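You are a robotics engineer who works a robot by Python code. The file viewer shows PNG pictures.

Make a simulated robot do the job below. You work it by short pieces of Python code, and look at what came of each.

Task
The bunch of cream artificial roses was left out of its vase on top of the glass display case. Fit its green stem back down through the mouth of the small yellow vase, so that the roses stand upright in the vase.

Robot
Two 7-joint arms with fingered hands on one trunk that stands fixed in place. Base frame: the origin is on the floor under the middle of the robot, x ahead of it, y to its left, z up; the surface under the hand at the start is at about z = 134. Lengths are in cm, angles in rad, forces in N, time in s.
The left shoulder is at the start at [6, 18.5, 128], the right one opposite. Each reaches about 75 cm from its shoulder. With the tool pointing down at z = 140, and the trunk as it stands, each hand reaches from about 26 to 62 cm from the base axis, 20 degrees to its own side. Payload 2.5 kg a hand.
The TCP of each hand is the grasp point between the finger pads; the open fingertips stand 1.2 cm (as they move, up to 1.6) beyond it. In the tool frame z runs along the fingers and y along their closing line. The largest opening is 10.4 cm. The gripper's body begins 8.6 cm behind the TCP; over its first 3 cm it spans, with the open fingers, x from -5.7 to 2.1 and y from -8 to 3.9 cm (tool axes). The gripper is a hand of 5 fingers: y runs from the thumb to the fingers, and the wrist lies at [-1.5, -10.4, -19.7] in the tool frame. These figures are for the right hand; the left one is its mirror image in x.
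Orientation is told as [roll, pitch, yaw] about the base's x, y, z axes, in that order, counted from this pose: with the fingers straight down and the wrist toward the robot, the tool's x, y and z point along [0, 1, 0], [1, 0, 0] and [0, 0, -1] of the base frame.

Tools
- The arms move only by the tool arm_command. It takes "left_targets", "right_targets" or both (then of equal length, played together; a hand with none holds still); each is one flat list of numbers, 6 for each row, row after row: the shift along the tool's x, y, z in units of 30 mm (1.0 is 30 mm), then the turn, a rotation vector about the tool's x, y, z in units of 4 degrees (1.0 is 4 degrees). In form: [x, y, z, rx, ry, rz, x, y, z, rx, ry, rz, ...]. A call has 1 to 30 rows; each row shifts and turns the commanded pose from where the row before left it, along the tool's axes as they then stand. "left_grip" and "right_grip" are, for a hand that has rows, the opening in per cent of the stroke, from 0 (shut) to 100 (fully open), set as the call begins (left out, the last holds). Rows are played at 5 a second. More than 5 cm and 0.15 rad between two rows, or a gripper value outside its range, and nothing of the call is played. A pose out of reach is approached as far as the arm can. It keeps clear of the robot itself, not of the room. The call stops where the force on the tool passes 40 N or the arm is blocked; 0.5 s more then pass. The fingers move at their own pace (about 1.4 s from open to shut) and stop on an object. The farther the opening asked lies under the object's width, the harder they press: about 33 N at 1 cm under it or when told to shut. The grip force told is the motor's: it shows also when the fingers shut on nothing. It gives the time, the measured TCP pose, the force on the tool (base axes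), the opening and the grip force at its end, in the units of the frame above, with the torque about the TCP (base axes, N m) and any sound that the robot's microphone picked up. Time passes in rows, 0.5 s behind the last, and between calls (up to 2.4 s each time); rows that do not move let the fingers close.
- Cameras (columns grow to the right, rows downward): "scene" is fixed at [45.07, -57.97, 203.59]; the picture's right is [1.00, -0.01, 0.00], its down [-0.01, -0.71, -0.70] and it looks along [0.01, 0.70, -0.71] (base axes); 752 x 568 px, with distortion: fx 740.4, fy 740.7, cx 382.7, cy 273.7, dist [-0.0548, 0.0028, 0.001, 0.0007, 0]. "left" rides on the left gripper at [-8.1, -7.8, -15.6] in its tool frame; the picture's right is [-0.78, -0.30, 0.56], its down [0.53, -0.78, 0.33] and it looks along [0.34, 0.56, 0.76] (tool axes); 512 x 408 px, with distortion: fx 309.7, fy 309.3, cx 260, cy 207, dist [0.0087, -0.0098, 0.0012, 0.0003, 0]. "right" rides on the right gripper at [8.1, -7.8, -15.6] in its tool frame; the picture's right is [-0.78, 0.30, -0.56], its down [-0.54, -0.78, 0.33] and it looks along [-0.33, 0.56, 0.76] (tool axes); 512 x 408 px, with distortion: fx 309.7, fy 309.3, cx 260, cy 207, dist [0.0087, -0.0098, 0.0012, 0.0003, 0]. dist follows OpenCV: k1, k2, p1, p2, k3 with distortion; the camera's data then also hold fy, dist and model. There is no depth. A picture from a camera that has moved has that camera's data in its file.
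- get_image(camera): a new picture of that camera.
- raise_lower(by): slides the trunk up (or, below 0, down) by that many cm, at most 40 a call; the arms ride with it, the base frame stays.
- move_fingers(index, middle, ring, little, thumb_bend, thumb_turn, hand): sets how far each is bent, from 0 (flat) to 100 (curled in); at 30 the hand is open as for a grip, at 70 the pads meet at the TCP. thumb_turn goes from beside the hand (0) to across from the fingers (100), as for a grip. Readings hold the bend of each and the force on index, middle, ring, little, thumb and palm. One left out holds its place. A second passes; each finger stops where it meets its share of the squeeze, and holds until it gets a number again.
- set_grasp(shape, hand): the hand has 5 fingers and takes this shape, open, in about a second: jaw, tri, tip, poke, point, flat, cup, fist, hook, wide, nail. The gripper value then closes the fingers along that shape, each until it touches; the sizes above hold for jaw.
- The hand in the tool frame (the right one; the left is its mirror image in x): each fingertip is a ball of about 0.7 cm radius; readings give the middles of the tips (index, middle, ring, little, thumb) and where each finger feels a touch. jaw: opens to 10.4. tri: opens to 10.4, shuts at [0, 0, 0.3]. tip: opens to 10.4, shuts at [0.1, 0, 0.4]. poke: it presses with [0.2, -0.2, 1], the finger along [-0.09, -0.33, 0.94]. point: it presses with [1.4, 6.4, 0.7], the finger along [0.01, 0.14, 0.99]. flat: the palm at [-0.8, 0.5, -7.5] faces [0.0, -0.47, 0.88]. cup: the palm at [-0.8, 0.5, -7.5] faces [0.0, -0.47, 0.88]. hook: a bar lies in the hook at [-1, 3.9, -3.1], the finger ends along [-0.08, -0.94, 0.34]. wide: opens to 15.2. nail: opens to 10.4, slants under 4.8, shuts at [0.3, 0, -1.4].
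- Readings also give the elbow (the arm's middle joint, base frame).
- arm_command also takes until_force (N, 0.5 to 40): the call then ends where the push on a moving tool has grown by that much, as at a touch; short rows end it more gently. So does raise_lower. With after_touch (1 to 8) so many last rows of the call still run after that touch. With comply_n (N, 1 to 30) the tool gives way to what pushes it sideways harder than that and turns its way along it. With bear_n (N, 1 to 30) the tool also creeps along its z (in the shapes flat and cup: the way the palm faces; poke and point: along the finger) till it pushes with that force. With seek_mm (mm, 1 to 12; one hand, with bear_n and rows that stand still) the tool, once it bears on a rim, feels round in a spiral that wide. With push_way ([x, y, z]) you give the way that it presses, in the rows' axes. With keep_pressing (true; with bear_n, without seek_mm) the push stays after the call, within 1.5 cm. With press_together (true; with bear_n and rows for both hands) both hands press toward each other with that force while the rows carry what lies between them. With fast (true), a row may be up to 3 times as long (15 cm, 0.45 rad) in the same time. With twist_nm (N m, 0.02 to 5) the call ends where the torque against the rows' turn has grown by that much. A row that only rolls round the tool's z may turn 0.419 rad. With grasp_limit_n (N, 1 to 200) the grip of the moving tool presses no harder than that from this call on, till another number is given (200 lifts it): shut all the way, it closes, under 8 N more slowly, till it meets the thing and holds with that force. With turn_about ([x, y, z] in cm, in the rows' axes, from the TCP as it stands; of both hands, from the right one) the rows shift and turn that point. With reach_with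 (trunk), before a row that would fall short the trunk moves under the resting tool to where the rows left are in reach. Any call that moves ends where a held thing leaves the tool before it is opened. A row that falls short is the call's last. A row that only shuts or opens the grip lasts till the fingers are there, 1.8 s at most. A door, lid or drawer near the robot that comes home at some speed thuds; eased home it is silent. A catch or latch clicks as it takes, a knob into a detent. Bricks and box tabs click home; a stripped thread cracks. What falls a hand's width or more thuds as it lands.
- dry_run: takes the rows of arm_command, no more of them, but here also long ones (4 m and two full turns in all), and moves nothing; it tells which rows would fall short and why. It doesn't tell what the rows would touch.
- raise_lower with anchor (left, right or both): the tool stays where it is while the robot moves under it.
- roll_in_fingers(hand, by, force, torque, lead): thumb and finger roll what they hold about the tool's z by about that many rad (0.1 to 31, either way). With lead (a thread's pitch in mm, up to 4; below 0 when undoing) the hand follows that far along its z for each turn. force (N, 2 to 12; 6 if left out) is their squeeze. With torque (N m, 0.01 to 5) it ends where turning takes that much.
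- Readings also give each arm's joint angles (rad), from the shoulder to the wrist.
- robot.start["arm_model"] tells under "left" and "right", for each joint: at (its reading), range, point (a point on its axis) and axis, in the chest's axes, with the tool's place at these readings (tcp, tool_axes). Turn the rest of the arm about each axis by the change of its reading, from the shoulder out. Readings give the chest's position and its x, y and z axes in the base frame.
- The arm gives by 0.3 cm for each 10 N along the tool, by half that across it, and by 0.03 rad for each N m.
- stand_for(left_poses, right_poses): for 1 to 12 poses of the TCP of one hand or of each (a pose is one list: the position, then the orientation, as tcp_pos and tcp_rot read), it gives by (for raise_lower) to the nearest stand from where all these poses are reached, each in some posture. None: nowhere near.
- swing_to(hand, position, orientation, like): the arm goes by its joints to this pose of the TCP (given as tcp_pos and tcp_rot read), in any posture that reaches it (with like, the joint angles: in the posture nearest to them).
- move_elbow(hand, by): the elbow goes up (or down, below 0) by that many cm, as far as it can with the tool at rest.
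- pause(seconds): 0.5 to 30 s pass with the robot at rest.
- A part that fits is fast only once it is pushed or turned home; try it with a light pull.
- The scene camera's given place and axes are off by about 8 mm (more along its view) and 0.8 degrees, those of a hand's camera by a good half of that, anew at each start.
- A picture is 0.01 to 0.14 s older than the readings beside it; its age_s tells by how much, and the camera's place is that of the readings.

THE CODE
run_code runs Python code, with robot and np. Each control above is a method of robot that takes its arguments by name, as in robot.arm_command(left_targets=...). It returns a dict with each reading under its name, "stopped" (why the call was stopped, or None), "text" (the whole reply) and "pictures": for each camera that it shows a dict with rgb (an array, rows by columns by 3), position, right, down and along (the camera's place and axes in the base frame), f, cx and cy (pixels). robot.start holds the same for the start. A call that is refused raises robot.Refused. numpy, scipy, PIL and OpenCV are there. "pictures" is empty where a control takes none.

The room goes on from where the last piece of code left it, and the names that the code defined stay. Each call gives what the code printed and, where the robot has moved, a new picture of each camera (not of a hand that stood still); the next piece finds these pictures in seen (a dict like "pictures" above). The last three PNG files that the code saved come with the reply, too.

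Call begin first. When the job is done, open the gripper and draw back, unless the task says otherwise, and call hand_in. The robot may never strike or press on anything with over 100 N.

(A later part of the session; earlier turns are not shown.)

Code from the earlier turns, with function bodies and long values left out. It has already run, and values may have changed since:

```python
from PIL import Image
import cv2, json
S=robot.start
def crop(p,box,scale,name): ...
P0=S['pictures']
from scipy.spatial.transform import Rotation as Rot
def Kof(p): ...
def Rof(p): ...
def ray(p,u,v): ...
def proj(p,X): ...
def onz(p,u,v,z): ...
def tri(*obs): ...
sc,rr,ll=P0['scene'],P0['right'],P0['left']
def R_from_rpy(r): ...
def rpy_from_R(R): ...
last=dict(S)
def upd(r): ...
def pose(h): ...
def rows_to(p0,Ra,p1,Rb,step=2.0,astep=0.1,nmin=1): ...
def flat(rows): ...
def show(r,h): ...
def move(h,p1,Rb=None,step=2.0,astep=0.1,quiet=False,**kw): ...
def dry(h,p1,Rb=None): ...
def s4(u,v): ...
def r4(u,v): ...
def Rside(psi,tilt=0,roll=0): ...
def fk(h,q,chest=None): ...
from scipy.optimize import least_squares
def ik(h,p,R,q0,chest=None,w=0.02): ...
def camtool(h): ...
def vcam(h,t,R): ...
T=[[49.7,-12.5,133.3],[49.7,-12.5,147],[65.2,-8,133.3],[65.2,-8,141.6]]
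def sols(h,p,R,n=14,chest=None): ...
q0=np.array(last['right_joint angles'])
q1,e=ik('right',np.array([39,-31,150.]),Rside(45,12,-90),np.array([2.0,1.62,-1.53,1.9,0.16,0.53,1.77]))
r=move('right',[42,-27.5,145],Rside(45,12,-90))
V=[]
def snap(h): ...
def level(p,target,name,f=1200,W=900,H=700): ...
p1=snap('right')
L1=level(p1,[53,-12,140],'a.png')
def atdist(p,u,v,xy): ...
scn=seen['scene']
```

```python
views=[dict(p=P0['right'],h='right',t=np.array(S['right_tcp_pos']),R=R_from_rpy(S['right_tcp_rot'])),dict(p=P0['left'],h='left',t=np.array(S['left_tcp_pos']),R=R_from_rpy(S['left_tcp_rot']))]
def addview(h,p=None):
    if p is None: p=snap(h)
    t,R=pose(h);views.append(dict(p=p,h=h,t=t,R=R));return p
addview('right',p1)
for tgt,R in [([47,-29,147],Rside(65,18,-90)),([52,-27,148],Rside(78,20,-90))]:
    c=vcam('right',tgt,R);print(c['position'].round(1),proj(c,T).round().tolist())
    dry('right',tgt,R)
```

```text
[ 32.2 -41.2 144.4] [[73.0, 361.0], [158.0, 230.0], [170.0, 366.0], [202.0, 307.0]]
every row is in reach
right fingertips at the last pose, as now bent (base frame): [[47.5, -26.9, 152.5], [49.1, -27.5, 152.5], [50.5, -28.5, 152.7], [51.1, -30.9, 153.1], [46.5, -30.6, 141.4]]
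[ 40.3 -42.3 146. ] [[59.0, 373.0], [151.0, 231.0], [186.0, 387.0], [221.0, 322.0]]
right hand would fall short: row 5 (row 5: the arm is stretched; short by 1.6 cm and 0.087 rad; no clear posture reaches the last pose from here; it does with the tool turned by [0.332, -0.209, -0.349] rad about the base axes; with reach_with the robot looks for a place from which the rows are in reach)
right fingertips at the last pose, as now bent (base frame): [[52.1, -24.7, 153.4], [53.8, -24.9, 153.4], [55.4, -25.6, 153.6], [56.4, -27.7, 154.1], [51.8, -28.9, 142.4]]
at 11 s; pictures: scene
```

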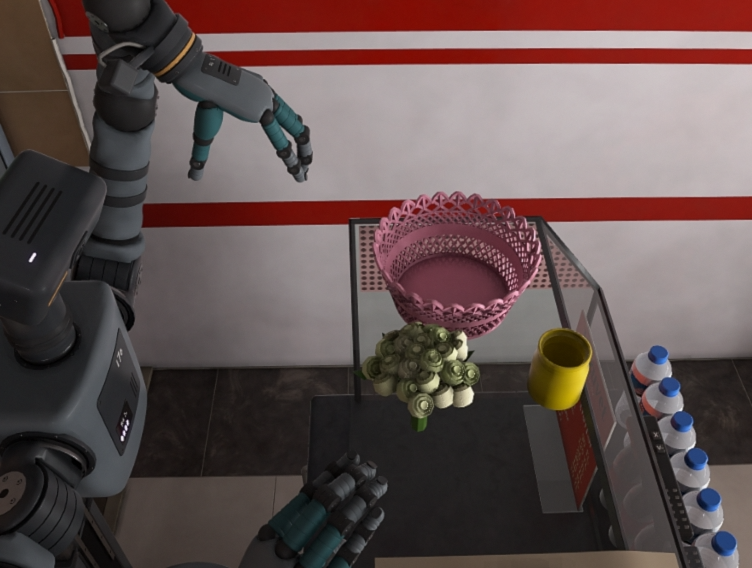

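```python
r=move('right',[47,-28,147],Rside(65,12,-90))
p2=addview('right');L2=level(p2,[54,-12,140],'a.png');print(p2['position'])
s2=snap('scene');sviews=[dict(p=s2,r=dict(last))]
r=move('right',[40,-28,147],Rside(40,12,-90))
r=move('right',[38,-23,146],Rside(28,10,-90))
p3=addview('right');L3=level(p3,[54,-12,140],'b.png');print(p3['position'])
s3=snap('scene');sviews.append(dict(p=s3,r=dict(last)))
```

```text
t 13.3 stop None | {'tcp_pos': [47.26, -27.95, 147.02], 'tcp_rot': [-0.006, -1.36, 1.143], 'contact_force': [-0.7, 1.9, 0.1], 'ft_torque': [0.01, 0.0, 0.01], 'gripper_width': 10.38, 'gripper_force': 0.1, 'finger forces': [0.0, 0.0, 0.0, 0.0, 0.1, 0.0], 'joint angles': [1.847, 1.241, -1.422, 1.143, 0.213, 1.124, 1.834], 'elbow': [15.88, -43.27, 131.03]}
[ 32.83 -40.   142.79]
t 14.7 stop None | {'tcp_pos': [39.88, -28.14, 147.07], 'tcp_rot': [-0.004, -1.359, 0.7], 'contact_force': [-0.3, 0.3, 0.2], 'ft_torque': [-0.01, -0.02, 0.0], 'gripper_width': 10.38, 'gripper_force': 0.1, 'finger forces': [0.1, 0.0, 0.0, 0.0, 0.0, 0.0], 'joint angles': [1.874, 1.763, -1.3, 1.934, 0.024, 0.442, 1.939], 'elbow': [2.76, -45.39, 127.49]}
t 16.2 stop None | {'tcp_pos': [38.23, -22.9, 145.99], 'tcp_rot': [0.002, -1.399, 0.486], 'contact_force': [0.3, 0.2, 0.2], 'ft_torque': [0.01, 0.0, -0.03], 'gripper_width': 10.38, 'gripper_force': 0.1, 'finger forces': [0.0, 0.0, 0.1, 0.0, 0.1, 0.0], 'joint angles': [1.758, 1.866, -1.162, 2.365, -0.005, -0.089, 1.939], 'elbow': [-0.07, -44.64, 127.59]}
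[ 19.5  -23.52 141.25]
at 16 s; pictures: scene, right, a.png, b.png
```

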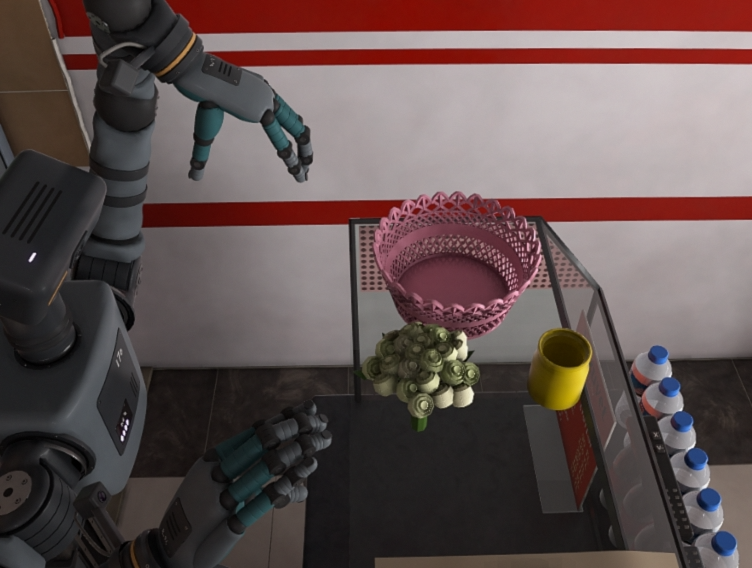

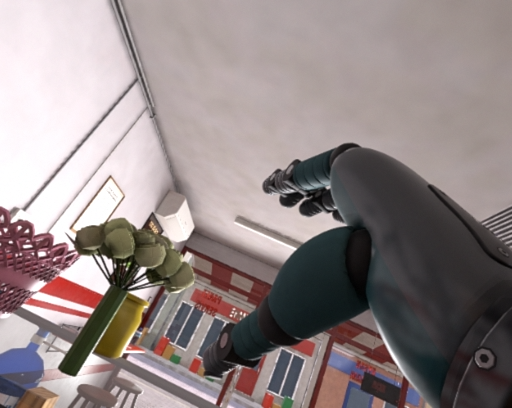

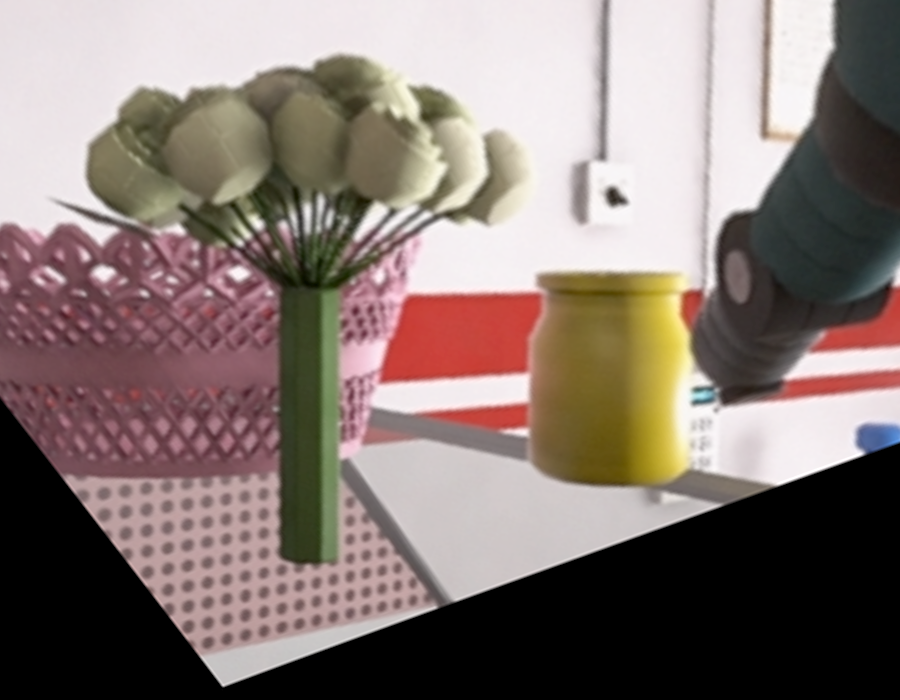

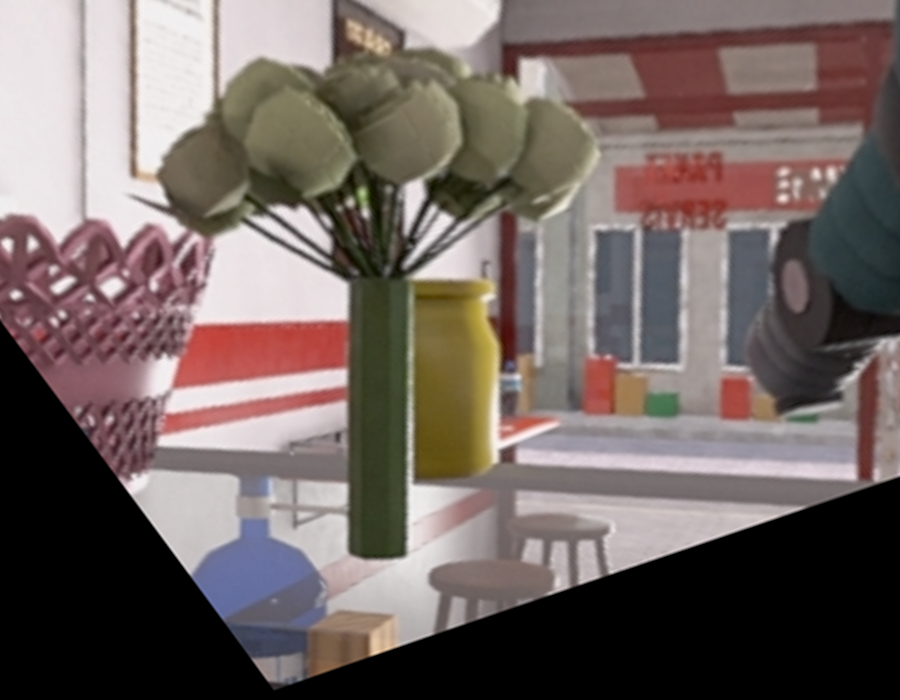

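```python
print('stem top',tri((L1,362,282),(L2,310,286),(L3,382,279)))
print('stem bot',tri((L1,361,547),(L2,308,555),(L3,378,551)))
print('vase top',tri((L1,540,290),(L2,611,273)),tri((L1,540,290),(L2,611,273),(rr,580/4,70/4)))
def tips(h,r=None):
    r=r or last;t=np.array(r[h+'_tcp_pos']);R=R_from_rpy(r[h+'_tcp_rot']);return t+np.array(r[h+'_fingertips'])@R.T
def overlay(p,pts,box,scale,name,rad=0.7,g=0.6):
    im=np.asarray(p['rgb']).astype(np.uint8)[box[1]:box[3],box[0]:box[2]]
    im=cv2.resize(im,None,fx=scale,fy=scale,interpolation=cv2.INTER_CUBIC);im=np.ascontiguousarray((255*(im/255.)**g).astype(np.uint8))
    for X in np.atleast_2d(pts):
        uv=(proj(p,X)[0]-box[:2]+.5)*scale-.5;d=(np.array(X)-p['position'])@p['along']
        cv2.circle(im,tuple(int(round(a)) for a in uv),max(2,int(rad*p['f']/d*scale)),(255,0,0),1)
    if name: Image.fromarray(im).save(name)
    return im
overlay(p3,tips('right'),(180,140,380,400),4,'a.png')
overlay(s3,np.r_[tips('right'),tips('left')],(170,130,370,530),3,'b.png')
overlay(P0['left'],tips('left',S),(160,140,360,408),4,'c.png')
```

```text
stem top (array([ 49.54, -11.56, 141.97]), [0.04, 0.04, 0.08])
stem bot (array([ 49.47, -11.5 , 134.58]), [0.05, 0.11, 0.13])
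vase top (array([ 65.15,  -7.35, 142.14]), [0.04, 0.04]) (array([ 64.98,  -7.55, 142.15]), [0.08, 0.05, 0.09])
at 16 s; pictures: a.png, b.png, c.png
```

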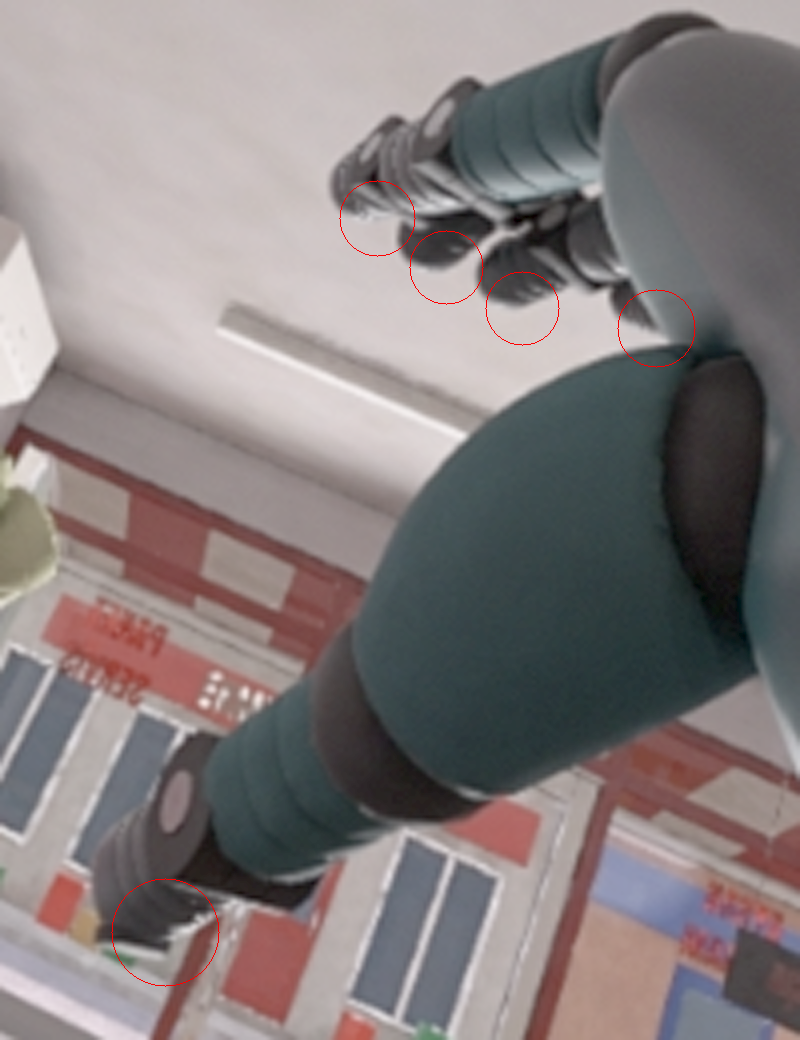

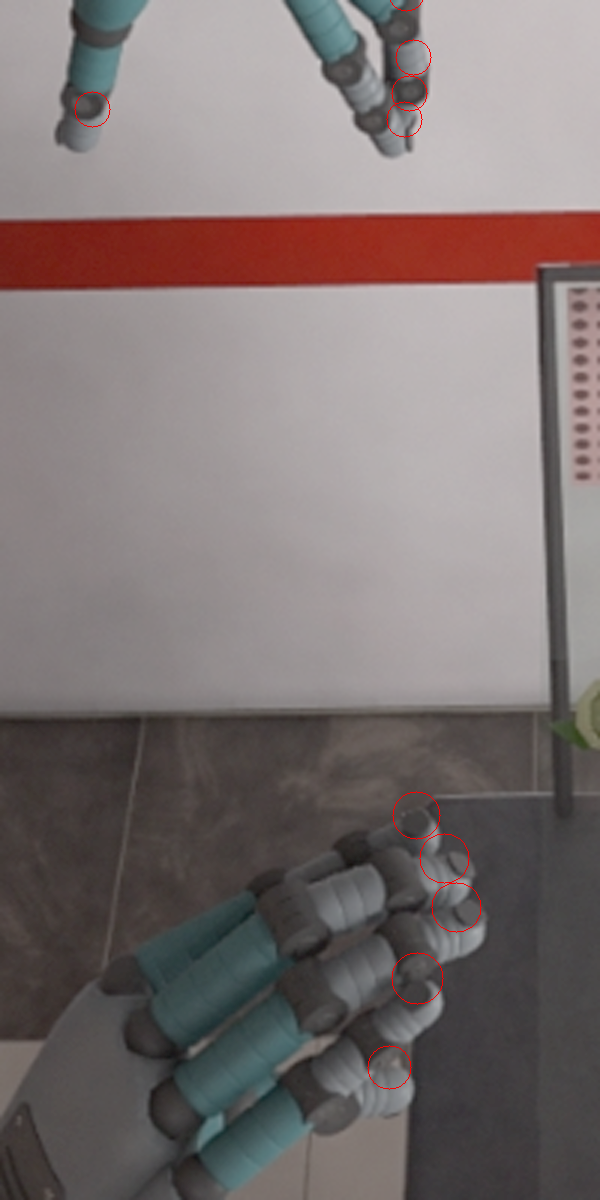

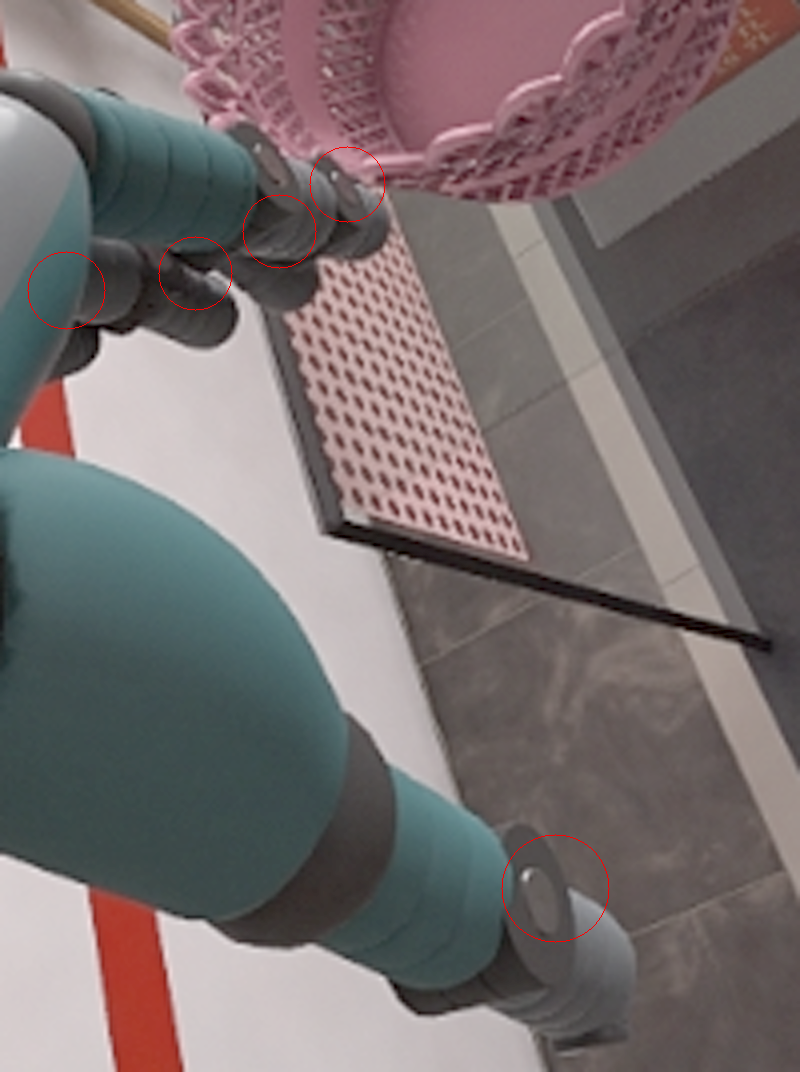

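```python
def l2p(L,p,u,v):
    o,d=ray(L,u,v);return proj(p,o+30*d)[0]
def oz(box,s,u,v): return (np.array([u,v])+.5)/s-.5+np.array(box)
known=[]  # (cam,p,X,uv,sigma)
for X,uv in zip(tips('right'),[(368,183),(437,232),(514,269),(648,293),(146,893)]): known.append(('right',p3,X,oz((180,140),4,*uv),1.5))
for X,uv in zip(tips('left',S),[(352,224),(283,275),(202,313),(62,339),(583,987)]): known.append(('left',P0['left'],X,oz((160,140),4,*uv),1.5))
tl=tips('left');tr=tips('right')
for X,uv in [(tl[4],(80,134)),(tl[0],(393,139))]: known.append(('scene',s3,X,oz((170,130),3,*uv),1.2))
for X,uv in [(tr[2],(460,930)),(tr[3],(418,1005)),(tr[4],(385,1095))]: known.append(('scene',s3,X,oz((170,130),3,*uv),3))
tracks={}
tracks['stem_top']=[('right',p,l2p(L,p,*uv),1) for L,p,uv in[(L1,p1,(362,282)),(L2,p2,(310,286)),(L3,p3,(382,279))]]
tracks['stem_bot']=[('right',p,l2p(L,p,*uv),1) for L,p,uv in[(L1,p1,(361,547)),(L2,p2,(308,555)),(L3,p3,(378,551))]]+[('scene',sc,oz((340,300),4,315,506),1.5),('left',ll,oz((290,0),4,638,290),1.5)]
tracks['vase_top']=[('right',p,l2p(L,p,*uv),1) for L,p,uv in[(L1,p1,(540,290)),(L2,p2,(611,273))]]+[('scene',sc,oz((340,300),4,899,191),1),('right',rr,oz((0,0),4,580,66),1.5)]
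for i,(a,b) in enumerate([((375,497),(645,567)),((332,430),(562,540)),((425,308),(527,350)),((345,275),(425,368)),((365,237),(365,305)),((325,345),(480,448)),((450,225),(405,232)),((447,272),(497,292)),((510,355),(612,352))]):
    tracks['f%d'%i]=[('scene',sc,oz((330,280),4,*a),1),('right',rr,oz((0,0),4,*b),1)]
tracks['mat']=[('scene',sc,np.array([375,557.]),1.5),('right',rr,np.array([186,266.]),1.5)]
sift=cv2.SIFT_create()
def match(pa,pb,ca,cb,tag):
    g=[cv2.resize(cv2.cvtColor(np.asarray(p['rgb']).astype(np.uint8),cv2.COLOR_RGB2GRAY),None,fx=2,fy=2,interpolation=cv2.INTER_CUBIC) for p in(pa,pb)]
    (k1,d1),(k2,d2)=[sift.detectAndCompute(x,None) for x in g];n=0
    for m,m2 in cv2.BFMatcher().knnMatch(d1,d2,k=2):
        if m.distance<.7*m2.distance:
            a=(np.array(k1[m.queryIdx].pt)+.5)/2-.5;b=(np.array(k2[m.trainIdx].pt)+.5)/2-.5
            if np.linalg.norm(a-b)<4: continue
            o1,e1=ray(pa,*a);o2,e2=ray(pb,*b);nn=np.cross(o2-o1,e1);nn/=np.linalg.norm(nn)
            if abs(nn@e2)<0.02: pairs.append((ca,pa,a,cb,pb,b));n+=1
    print(tag,n)
pairs=[]
match(p1,p2,'right','right','12');match(p1,p3,'right','right','13');match(p2,p3,'right','right','23')
CI={'scene':0,'right':1,'left':2}
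def fix(c,p,x=None):
    x=CAL if x is None else x
    d=x[6*CI[c]:6*CI[c]+6];M=Rof(p);q=dict(p);q['position']=np.array(p['position'])+M.T@d[:3]
    M=Rot.from_rotvec(d[3:]).as_matrix().T@M;q.update(right=M[0],down=M[1],along=M[2]);return q
def BA():
    global CAL,PT
    names=list(tracks);X0=np.array([tri(*[(p,*uv) for c,p,uv,s in tracks[n]])[0] for n in names])
    pr=np.array([.5,.5,.8,.01,.01,.01]+[.35,.35,.45,.007,.007,.007]*2)
    def f(x):
        cache={}
        def F(c,p):
            if id(p) not in cache: cache[id(p)]=fix(c,p,x)
            return cache[id(p)]
        res=list(x[:18]/pr)
        for c,p,X,uv,s in known: res+=list((proj(F(c,p),X)[0]-uv)/s)
        for i,n in enumerate(names):
            for c,p,uv,s in tracks[n]: res+=list((proj(F(c,p),x[18+3*i:21+3*i])[0]-uv)/s)
        for ca,pa,a,cb,pb,b in pairs:
            o1,e1=ray(F(ca,pa),*a);o2,e2=ray(F(cb,pb),*b);nn=np.cross(o2-o1,e1);nn/=np.linalg.norm(nn);res.append(nn@e2*310/2.5)
        return np.array(res)
    s=least_squares(f,np.r_[np.zeros(18),X0.ravel()],loss='soft_l1',x_scale=np.r_[pr,np.ones(X0.size)*.3])
    CAL=s.x[:18];PT={n:s.x[18+3*i:21+3*i] for i,n in enumerate(names)}
    print(CAL.reshape(3,6).round(3));print({n:v.round(2).tolist() for n,v in PT.items()});print('rms',np.sqrt(np.mean(s.fun**2)));return s
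s=BA();print(s.fun[:18+2*len(known)+24].round(1))
```

```text
12 27
13 68
23 10
[[-0.189  0.052  0.14   0.008  0.005  0.014]
 [ 0.321  0.633  0.073  0.003 -0.007 -0.004]
 [-0.143 -0.752  0.861 -0.    -0.001  0.008]]
{'stem_top': [49.82, -11.92, 141.54], 'stem_bot': [49.63, -12.03, 134.18], 'vase_top': [65.19, -7.7, 141.71], 'f0': [49.26, -17.16, 145.3], 'f1': [48.3, -15.56, 145.77], 'f2': [50.67, -13.01, 147.2], 'f3': [48.79, -11.96, 147.22], 'f4': [49.41, -10.4, 146.89], 'f5': [48.29, -13.52, 146.66], 'f6': [51.59, -9.88, 146.76], 'f7': [51.31, -11.94, 147.32], 'f8': [52.66, -14.05, 146.54], 'mat': [44.42, -27.0, 134.22]}
rms 0.5765181858993345
[-0.4  0.1  0.2  0.8  0.5  1.4  0.9  1.8  0.2  0.4 -1.  -0.5 -0.4 -2.1
  1.9 -0.  -0.2  1.1  0.1  0.5  0.1  0.8 -0.   1.6  0.   0.8 -0.1 -0.7
  0.3  0.1  0.1 -0.4 -0.9  0.5  0.  -0.4 -0.1 -0.3  0.  -0.3  0.1  0.
 -0.3 -0.2  0.1 -0.5  0.7 -0.5  0.6 -0.3 -0.  -0.4 -0.5  0.8  0.  -0.3
 -0.2 -0.6  0.4  2.1  1.3 -1.1  0.3  0.6 -0.1  0.2 -0.4 -0.2  0.1 -0.1
  0.6  0. ]
at 16 s; pictures: none, as the robot has not moved
```

```python
scf=fix('scene',sc)
for uv in [(455,301),(455,192),(373,250),(542,250),(495,300),(520,285)]: print(uv,onz(scf,*uv,143).round(1))
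Lf=level(fix('right',p1),[53,-12,140],None)
print('basket top',atdist(L1,180,233,(50,-2)))
r=dry('right',[39,-25,147],Rside(50,8,0))
print(robot.stand_for(right_poses=[list(p)+list(rpy_from_R(Rside(50,8,0))) for p in ([42,-21,140],[49.7,-12,139.7],[49.7,-12,150],[65.2,-7.7,150],[65.2,-7.7,142.5])])['text'])
```

```text
(455, 301) [ 53.8  -1.8 143. ]
(455, 192) [ 55.6  17.5 143. ]
(373, 250) [ 44.8   6.8 143. ]
(542, 250) [ 65.    6.2 143. ]
(495, 300) [ 58.3  -1.8 143. ]
(520, 285) [ 61.5   0.5 143. ]
basket top [ 50.69  -2.56 143.79]
every row is in reach
right fingertips at the last pose, as now bent (base frame): [[43.5, -28.5, 147.5], [43.5, -28.6, 145.8], [43.1, -29.1, 144.2], [41.6, -30.6, 143.0], [34.4, -21.1, 146.9]]
by: 0.0
at 16 s; pictures: scene
```

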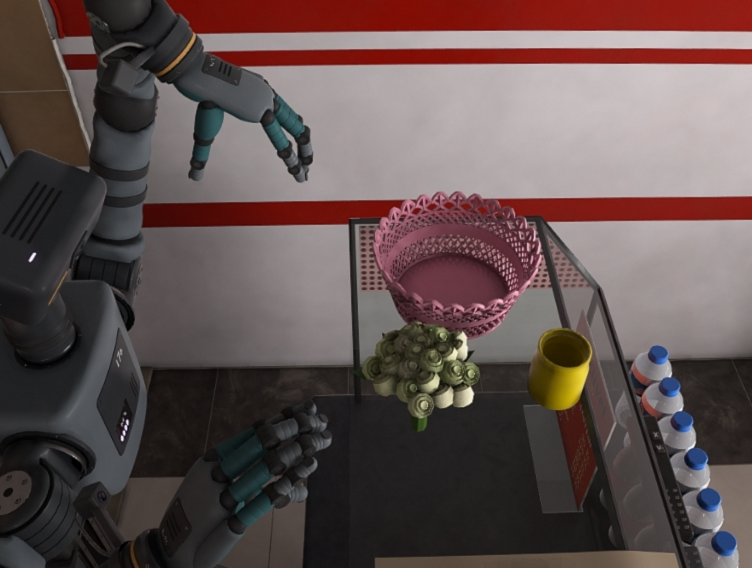

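```python
r=move('right',[39,-25,147],Rside(50,8,0),astep=0.07)
def fing(r,h='right'): print(r[h+'_shape'],'w',r[h+'_gripper_width'],'bend',r[h+'_bend'],'\n tips',r[h+'_fingertips'],'F',r[h+'_finger forces'])
def grip(g,h='right',n=1,**kw):
    r=upd(robot.arm_command(**{h+'_targets':[0.]*6*n,h+'_grip':g},**kw));return r
for shp in('tri','tip'):
    r=upd(robot.set_grasp(shape=shp,hand='right'));fing(r)
    for g in (55,16):
        r=grip(g);fing(r)
    crop(r['pictures']['scene'],(150,400,400,568),4,shp+'.png')
```

```text
t 21.6 stop None | {'tcp_pos': [38.6, -25.05, 146.97], 'tcp_rot': [1.432, 0.004, -0.695], 'contact_force': [0.1, 1.0, 0.1], 'ft_torque': [-0.01, -0.01, -0.02], 'gripper_width': 10.38, 'gripper_force': 0.0, 'finger forces': [0.1, 0.1, 0.0, 0.1, 0.0, 0.0], 'joint angles': [1.164, 1.796, -0.262, 2.196, 1.644, -0.864, 1.998], 'elbow': [1.41, -44.88, 132.28]}
tri w 10.22 bend [31.0, 30.0, 93.0, 92.0, 30.0, 97.0] 
 tips [[0.89, 5.86, 0.37], [-0.92, 5.89, 0.41], [-2.54, -0.8, -5.15], [-3.7, -0.9, -5.59], [-0.02, -5.9, 0.2]] F [0.0, 0.1, 0.0, 0.0, 0.1, 0.0]
tri w 5.61 bend [48.0, 48.0, 95.0, 96.0, 49.0, 100.0] 
 tips [[0.88, 3.48, 0.43], [-0.91, 3.53, 0.36], [-2.48, -0.76, -5.66], [-3.62, -0.79, -6.17], [0.05, -3.65, 0.29]] F [0.0, 0.1, 0.1, 0.0, 0.0, 0.1]
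tri w 1.44 bend [64.0, 65.0, 95.0, 96.0, 64.0, 100.0] 
 tips [[0.84, 1.38, 0.4], [-0.84, 1.37, 0.38], [-2.48, -0.76, -5.66], [-3.68, -0.83, -6.12], [0.04, -1.4, 0.29]] F [0.0, 0.1, 0.0, 0.1, 0.0, 0.1]
Traceback (most recent call last):
  File "code17", line 10, in <module>
    crop(r['pictures']['scene'],(150,400,400,568),4,shp+'.png')
         ~~~~~~~~~~~~~^^^^^^^^^
KeyError: 'scene'
at 25 s; pictures: scene, right
```

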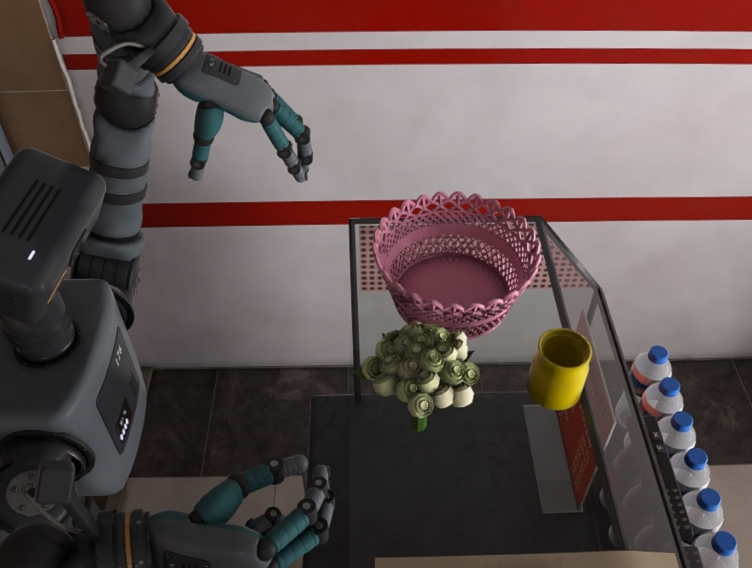

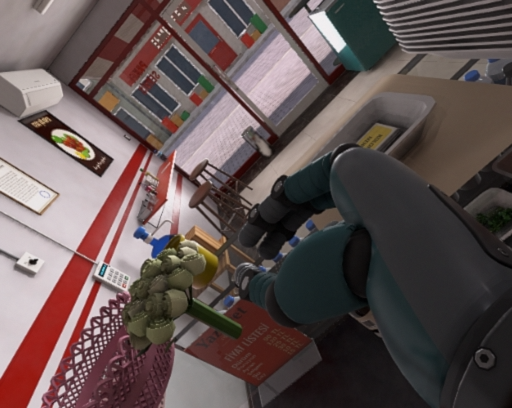

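```python
ptri=snap('scene');rtri=dict(last)
r=upd(robot.set_grasp(shape='tip',hand='right'));fing(r)
for g in (55,16):
    r=grip(g);fing(r)
ptip=snap('scene');rtip=dict(last)
a=overlay(fix('scene',ptri),tips('right',rtri),(150,430,360,568),4,None);b=overlay(fix('scene',ptip),tips('right'),(150,430,360,568),4,None)
Image.fromarray(np.vstack([a,b])).save('a.png')
p4=addview('right');overlay(fix('right',p4),np.r_[tips('right'),[PT['stem_bot'],PT['stem_top'],PT['vase_top']]],(110,160,360,380),4,'b.png')
```

```text
tip w 9.9 bend [31.0, 91.0, 95.0, 96.0, 33.0, 97.0] 
 tips [[0.07, 5.76, 0.37], [-0.86, -0.5, -4.42], [-2.45, -0.69, -5.52], [-3.68, -0.83, -6.12], [0.09, -5.74, 0.21]] F [0.0, 0.0, 0.0, 0.0, 0.0, 0.1]
tip w 5.61 bend [48.0, 93.0, 95.0, 96.0, 49.0, 100.0] 
 tips [[0.02, 3.5, 0.46], [-0.9, -0.43, -4.78], [-2.45, -0.69, -5.52], [-3.68, -0.83, -6.12], [-0.03, -3.57, 0.34]] F [0.0, 0.0, 0.0, 0.1, 0.1, 0.0]
tip w 1.68 bend [66.0, 93.0, 95.0, 96.0, 64.0, 100.0] 
 tips [[0.16, 1.31, 0.36], [-0.97, -0.37, -4.64], [-2.41, -0.67, -5.59], [-3.62, -0.9, -6.21], [0.01, -1.47, 0.25]] F [0.1, 0.1, 0.0, 0.1, 0.1, 0.0]
at 29 s; pictures: scene, a.png, b.png
```

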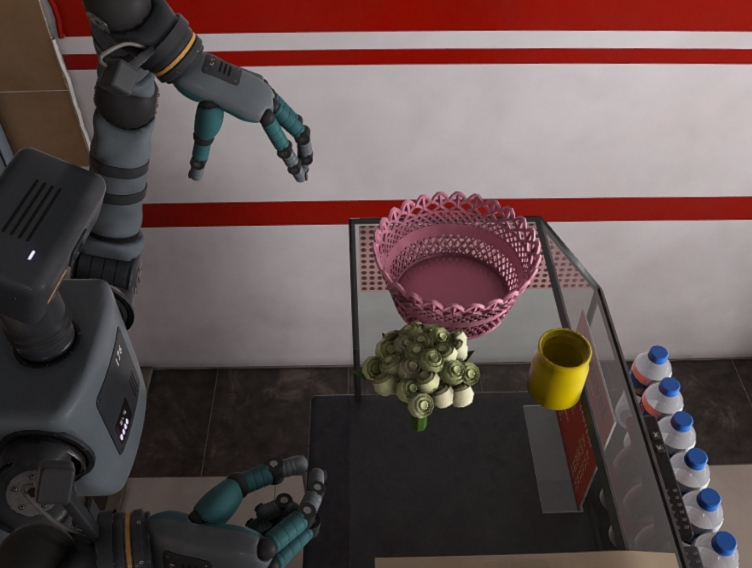

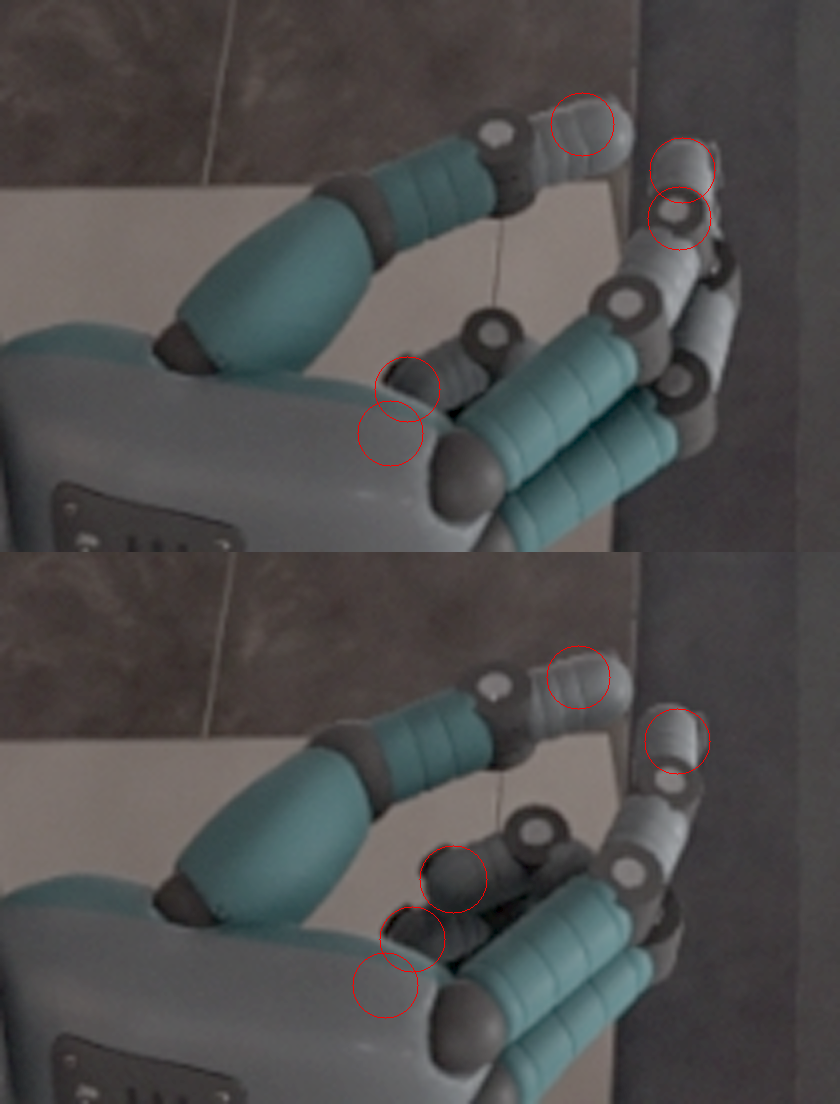

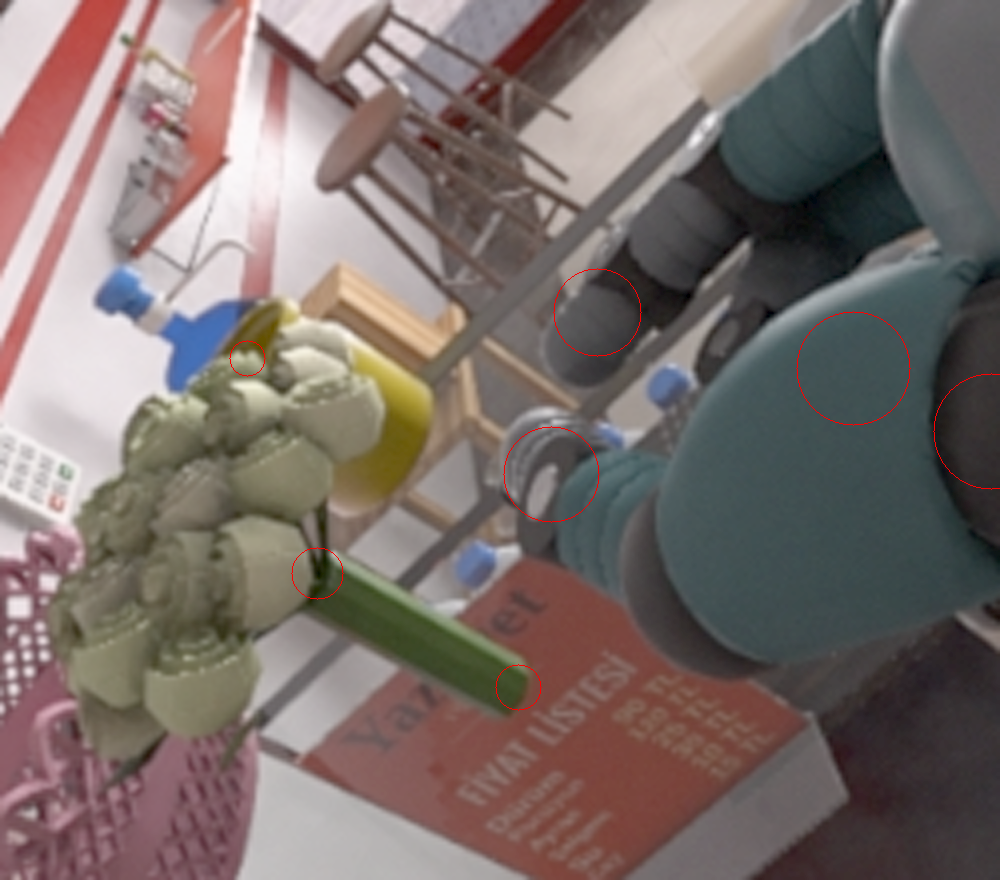

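```python
def ortho(p,c,z,half=8,ppc=35,g=0.6):
    n=int(2*half*ppc);u,v=np.meshgrid(np.arange(n),np.arange(n))
    X=np.stack([c[0]+(u-n/2)/ppc,c[1]-(v-n/2)/ppc,np.full(u.shape,z)],-1)
    uv=proj(p,X.reshape(-1,3)).reshape(n,n,2).astype(np.float32)
    im=cv2.remap(np.asarray(p['rgb']).astype(np.uint8),uv[...,0],uv[...,1],cv2.INTER_CUBIC)
    im=np.ascontiguousarray((255*(im/255.)**g).astype(np.uint8))
    for rr_ in (2,4,6): cv2.circle(im,(n//2,n//2),int(rr_*ppc),(255,0,0),1)
    cv2.drawMarker(im,(n//2,n//2),(255,0,0));return im
C0=(49.72,-11.97)
ims=[ortho(fix('scene',s3),C0,144.7),ortho(fix('right',rr),C0,144.7),ortho(fix('left',ll),C0,144.7),ortho(fix('right',p4),C0,144.7)]
Image.fromarray(np.vstack([np.hstack(ims[:2]),np.hstack(ims[2:])])).save('a.png')
r=upd(robot.set_grasp(shape='wide',hand='right'));fing(r)
pw=snap('scene');overlay(fix('scene',pw),tips('right'),(150,400,380,568),4,'b.png')
```

```text
wide w 14.94 bend [16.0, 20.0, 21.0, 15.0, 0.0, 100.0] 
 tips [[0.35, 8.11, -1.19], [-1.09, 7.73, -1.1], [-3.15, 7.26, -1.17], [-4.59, 6.78, -2.82], [-0.19, -8.22, -1.33]] F [0.0, 0.0, 0.1, 0.0, 0.0, 0.0]
at 30 s; pictures: scene, right, a.png, b.png
```

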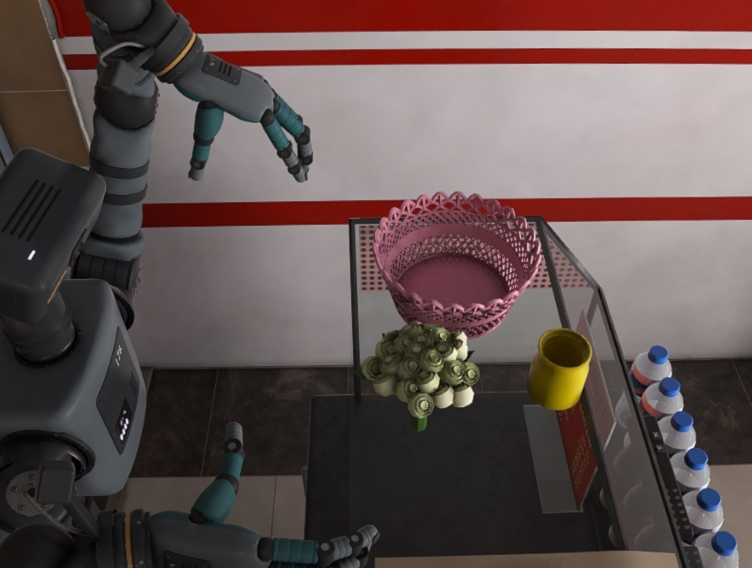

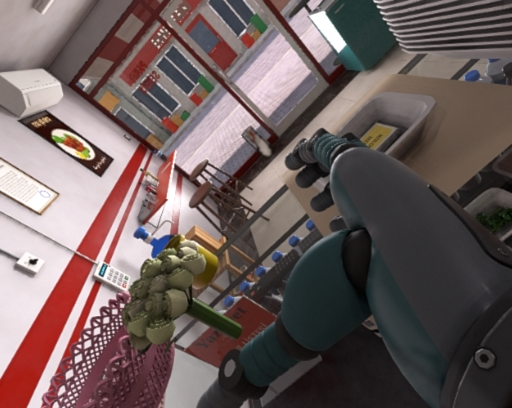

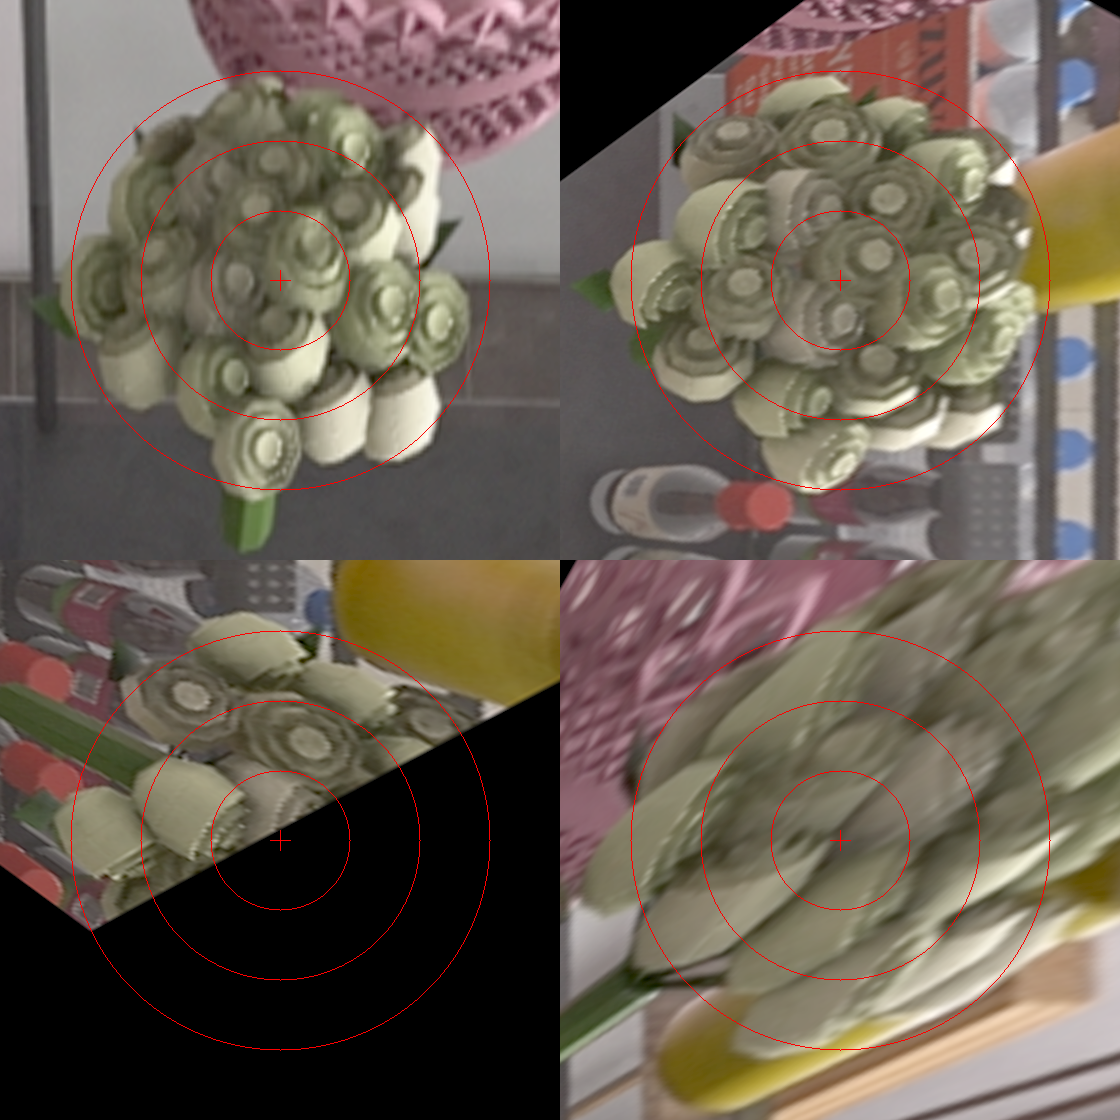

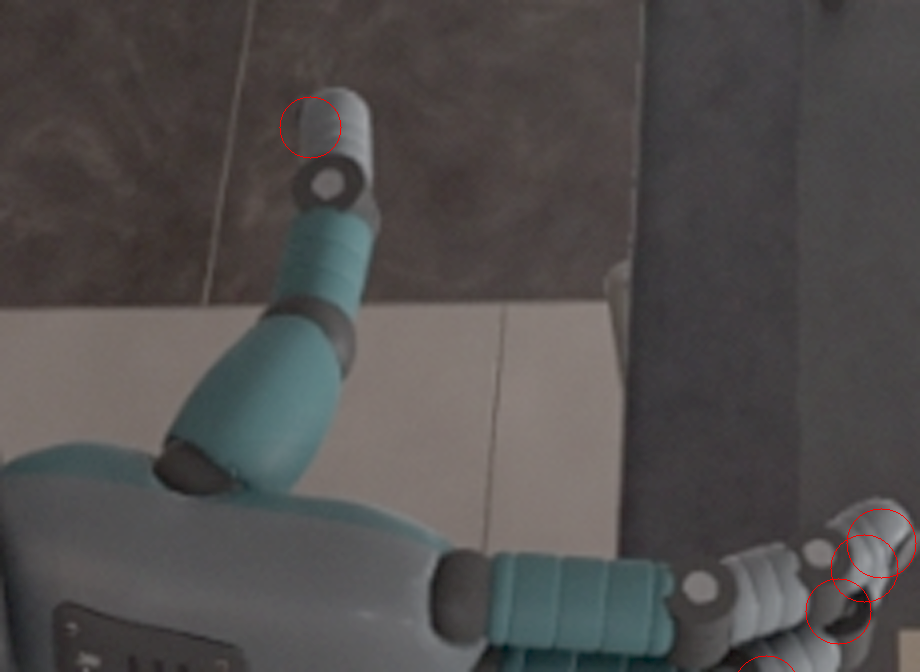

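```python
r=upd(robot.set_grasp(shape='tip',hand='right'));r=grip(58);fing(r)
for tgt,R in [([36,6,146],Rside(-35,12,-90)),([37,2,146],Rside(-30,12,-90))]:
    c=vcam('left',tgt,R);print(c['position'].round(1),proj(c,T).round().tolist())
    dry('left',tgt,R)
    o=sols('left',tgt,R,8)
```

```text
tip w 6.14 bend [47.0, 93.0, 95.0, 96.0, 46.0, 100.0] 
 tips [[-0.05, 3.68, 0.39], [-0.93, -0.49, -4.71], [-2.51, -0.73, -5.5], [-3.59, -0.82, -6.24], [-0.03, -3.96, 0.32]] F [0.0, 0.0, 0.1, 0.1, 0.1, 0.1]
[ 17.6   9.1 141.4] [[480.0, 344.0], [399.0, 225.0], [379.0, 364.0], [349.0, 307.0]]
left hand would fall short: row 10, 11 (row 10: joint 4 at its end (1 is at the shoulder); short by 0.5 cm and 0.07 rad; the last pose is in reach with the trunk moved by -5.0 cm; with reach_with the robot looks for a place from which the rows are in reach)
left fingertips at the last pose, as now bent (base frame): [[36.7, 4.9, 151.6], [37.8, 6.2, 151.7], [38.5, 7.8, 151.9], [37.8, 10.1, 152.0], [35.0, 6.8, 140.2]]
[ 18.4   3.5 141.4] [[472.0, 358.0], [386.0, 226.0], [375.0, 369.0], [343.0, 309.0]]
left hand would fall short: row 10, 11 (row 10: joint 4 at its end (1 is at the shoulder); short by 0.4 cm and 0.035 rad; the last pose is in reach with the trunk moved by -5.0 cm; with reach_with the robot looks for a place from which the rows are in reach)
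left fingertips at the last pose, as now bent (base frame): [[37.8, 1.0, 151.6], [38.8, 2.4, 151.7], [39.3, 4.0, 151.9], [38.4, 6.3, 152.0], [36.0, 2.7, 140.2]]
at 33 s; pictures: scene, right
```

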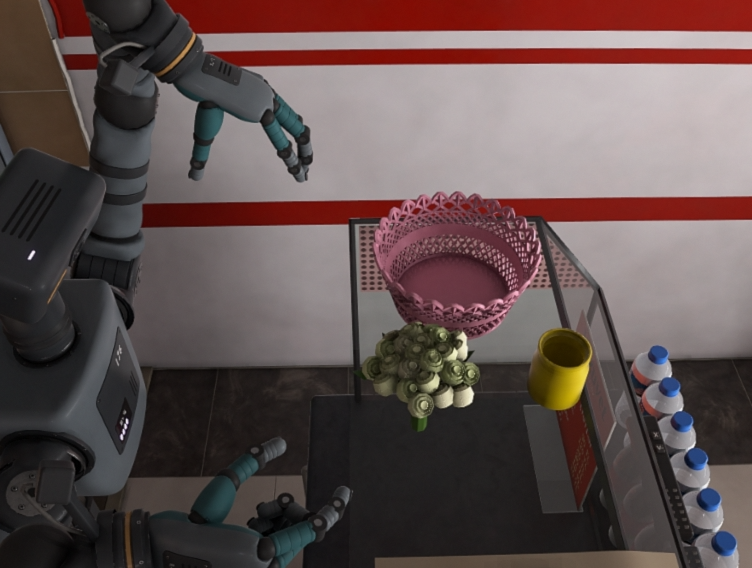

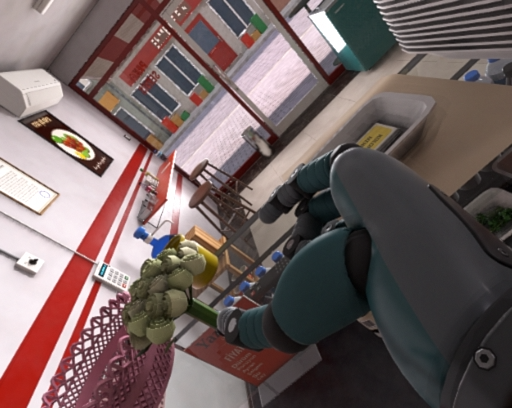

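```python
tgt,R=[38.5,2,146.5],Rside(-34,14,-90)
c=vcam('left',tgt,R);print(c['position'].round(1),proj(c,T).round().tolist())
r=dry('left',tgt,R)
if 'every row' in r['text']:
    r=move('left',[34,5,152],Rside(-25,45,-90),astep=0.08)
    r=move('left',tgt,R,astep=0.08)
    pl=addview('left');LL=level(fix('left',pl),[52,-12,140],'a.png',f=1100)
    print(last['right_tcp_pos'],last['chest position'])
```

```text
[ 20.    4.9 142.5] [[467.0, 360.0], [380.0, 227.0], [363.0, 371.0], [331.0, 311.0]]
every row is in reach
left fingertips at the last pose, as now bent (base frame): [[39.4, 0.8, 152.1], [40.5, 2.1, 152.2], [41.1, 3.7, 152.4], [40.4, 6.1, 152.5], [37.3, 2.9, 140.8]]
t 36.2 stop None | {'tcp_pos': [33.94, 5.24, 152.14], 'tcp_rot': [0.002, -0.785, -0.439], 'contact_force': [0.4, -0.2, 1.0], 'ft_torque': [-0.03, -0.01, 0.02], 'gripper_width': 10.33, 'gripper_force': 0.1, 'finger forces': [0.0, 0.0, 0.0, 0.0, 0.0, 0.1], 'joint angles': [2.597, 0.836, -1.251, 1.983, -1.595, 1.309, -2.131], 'elbow': [15.47, 37.25, 145.15]}
t 38.3 stop None | {'tcp_pos': [38.4, 2.0, 146.49], 'tcp_rot': [0.01, -1.331, -0.599], 'contact_force': [-0.1, -0.2, 0.4], 'ft_torque': [0.02, 0.0, -0.01], 'gripper_width': 10.36, 'gripper_force': 0.0, 'finger forces': [0.0, 0.1, 0.0, 0.0, 0.1, 0.1], 'joint angles': [2.063, 1.014, -1.328, 2.51, -2.834, 0.983, -1.487], 'elbow': [19.7, 40.32, 135.79]}
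[38.77, -24.87, 146.88] [0.31, -0.09, 127.93]
at 38 s; pictures: scene, left, a.png
```

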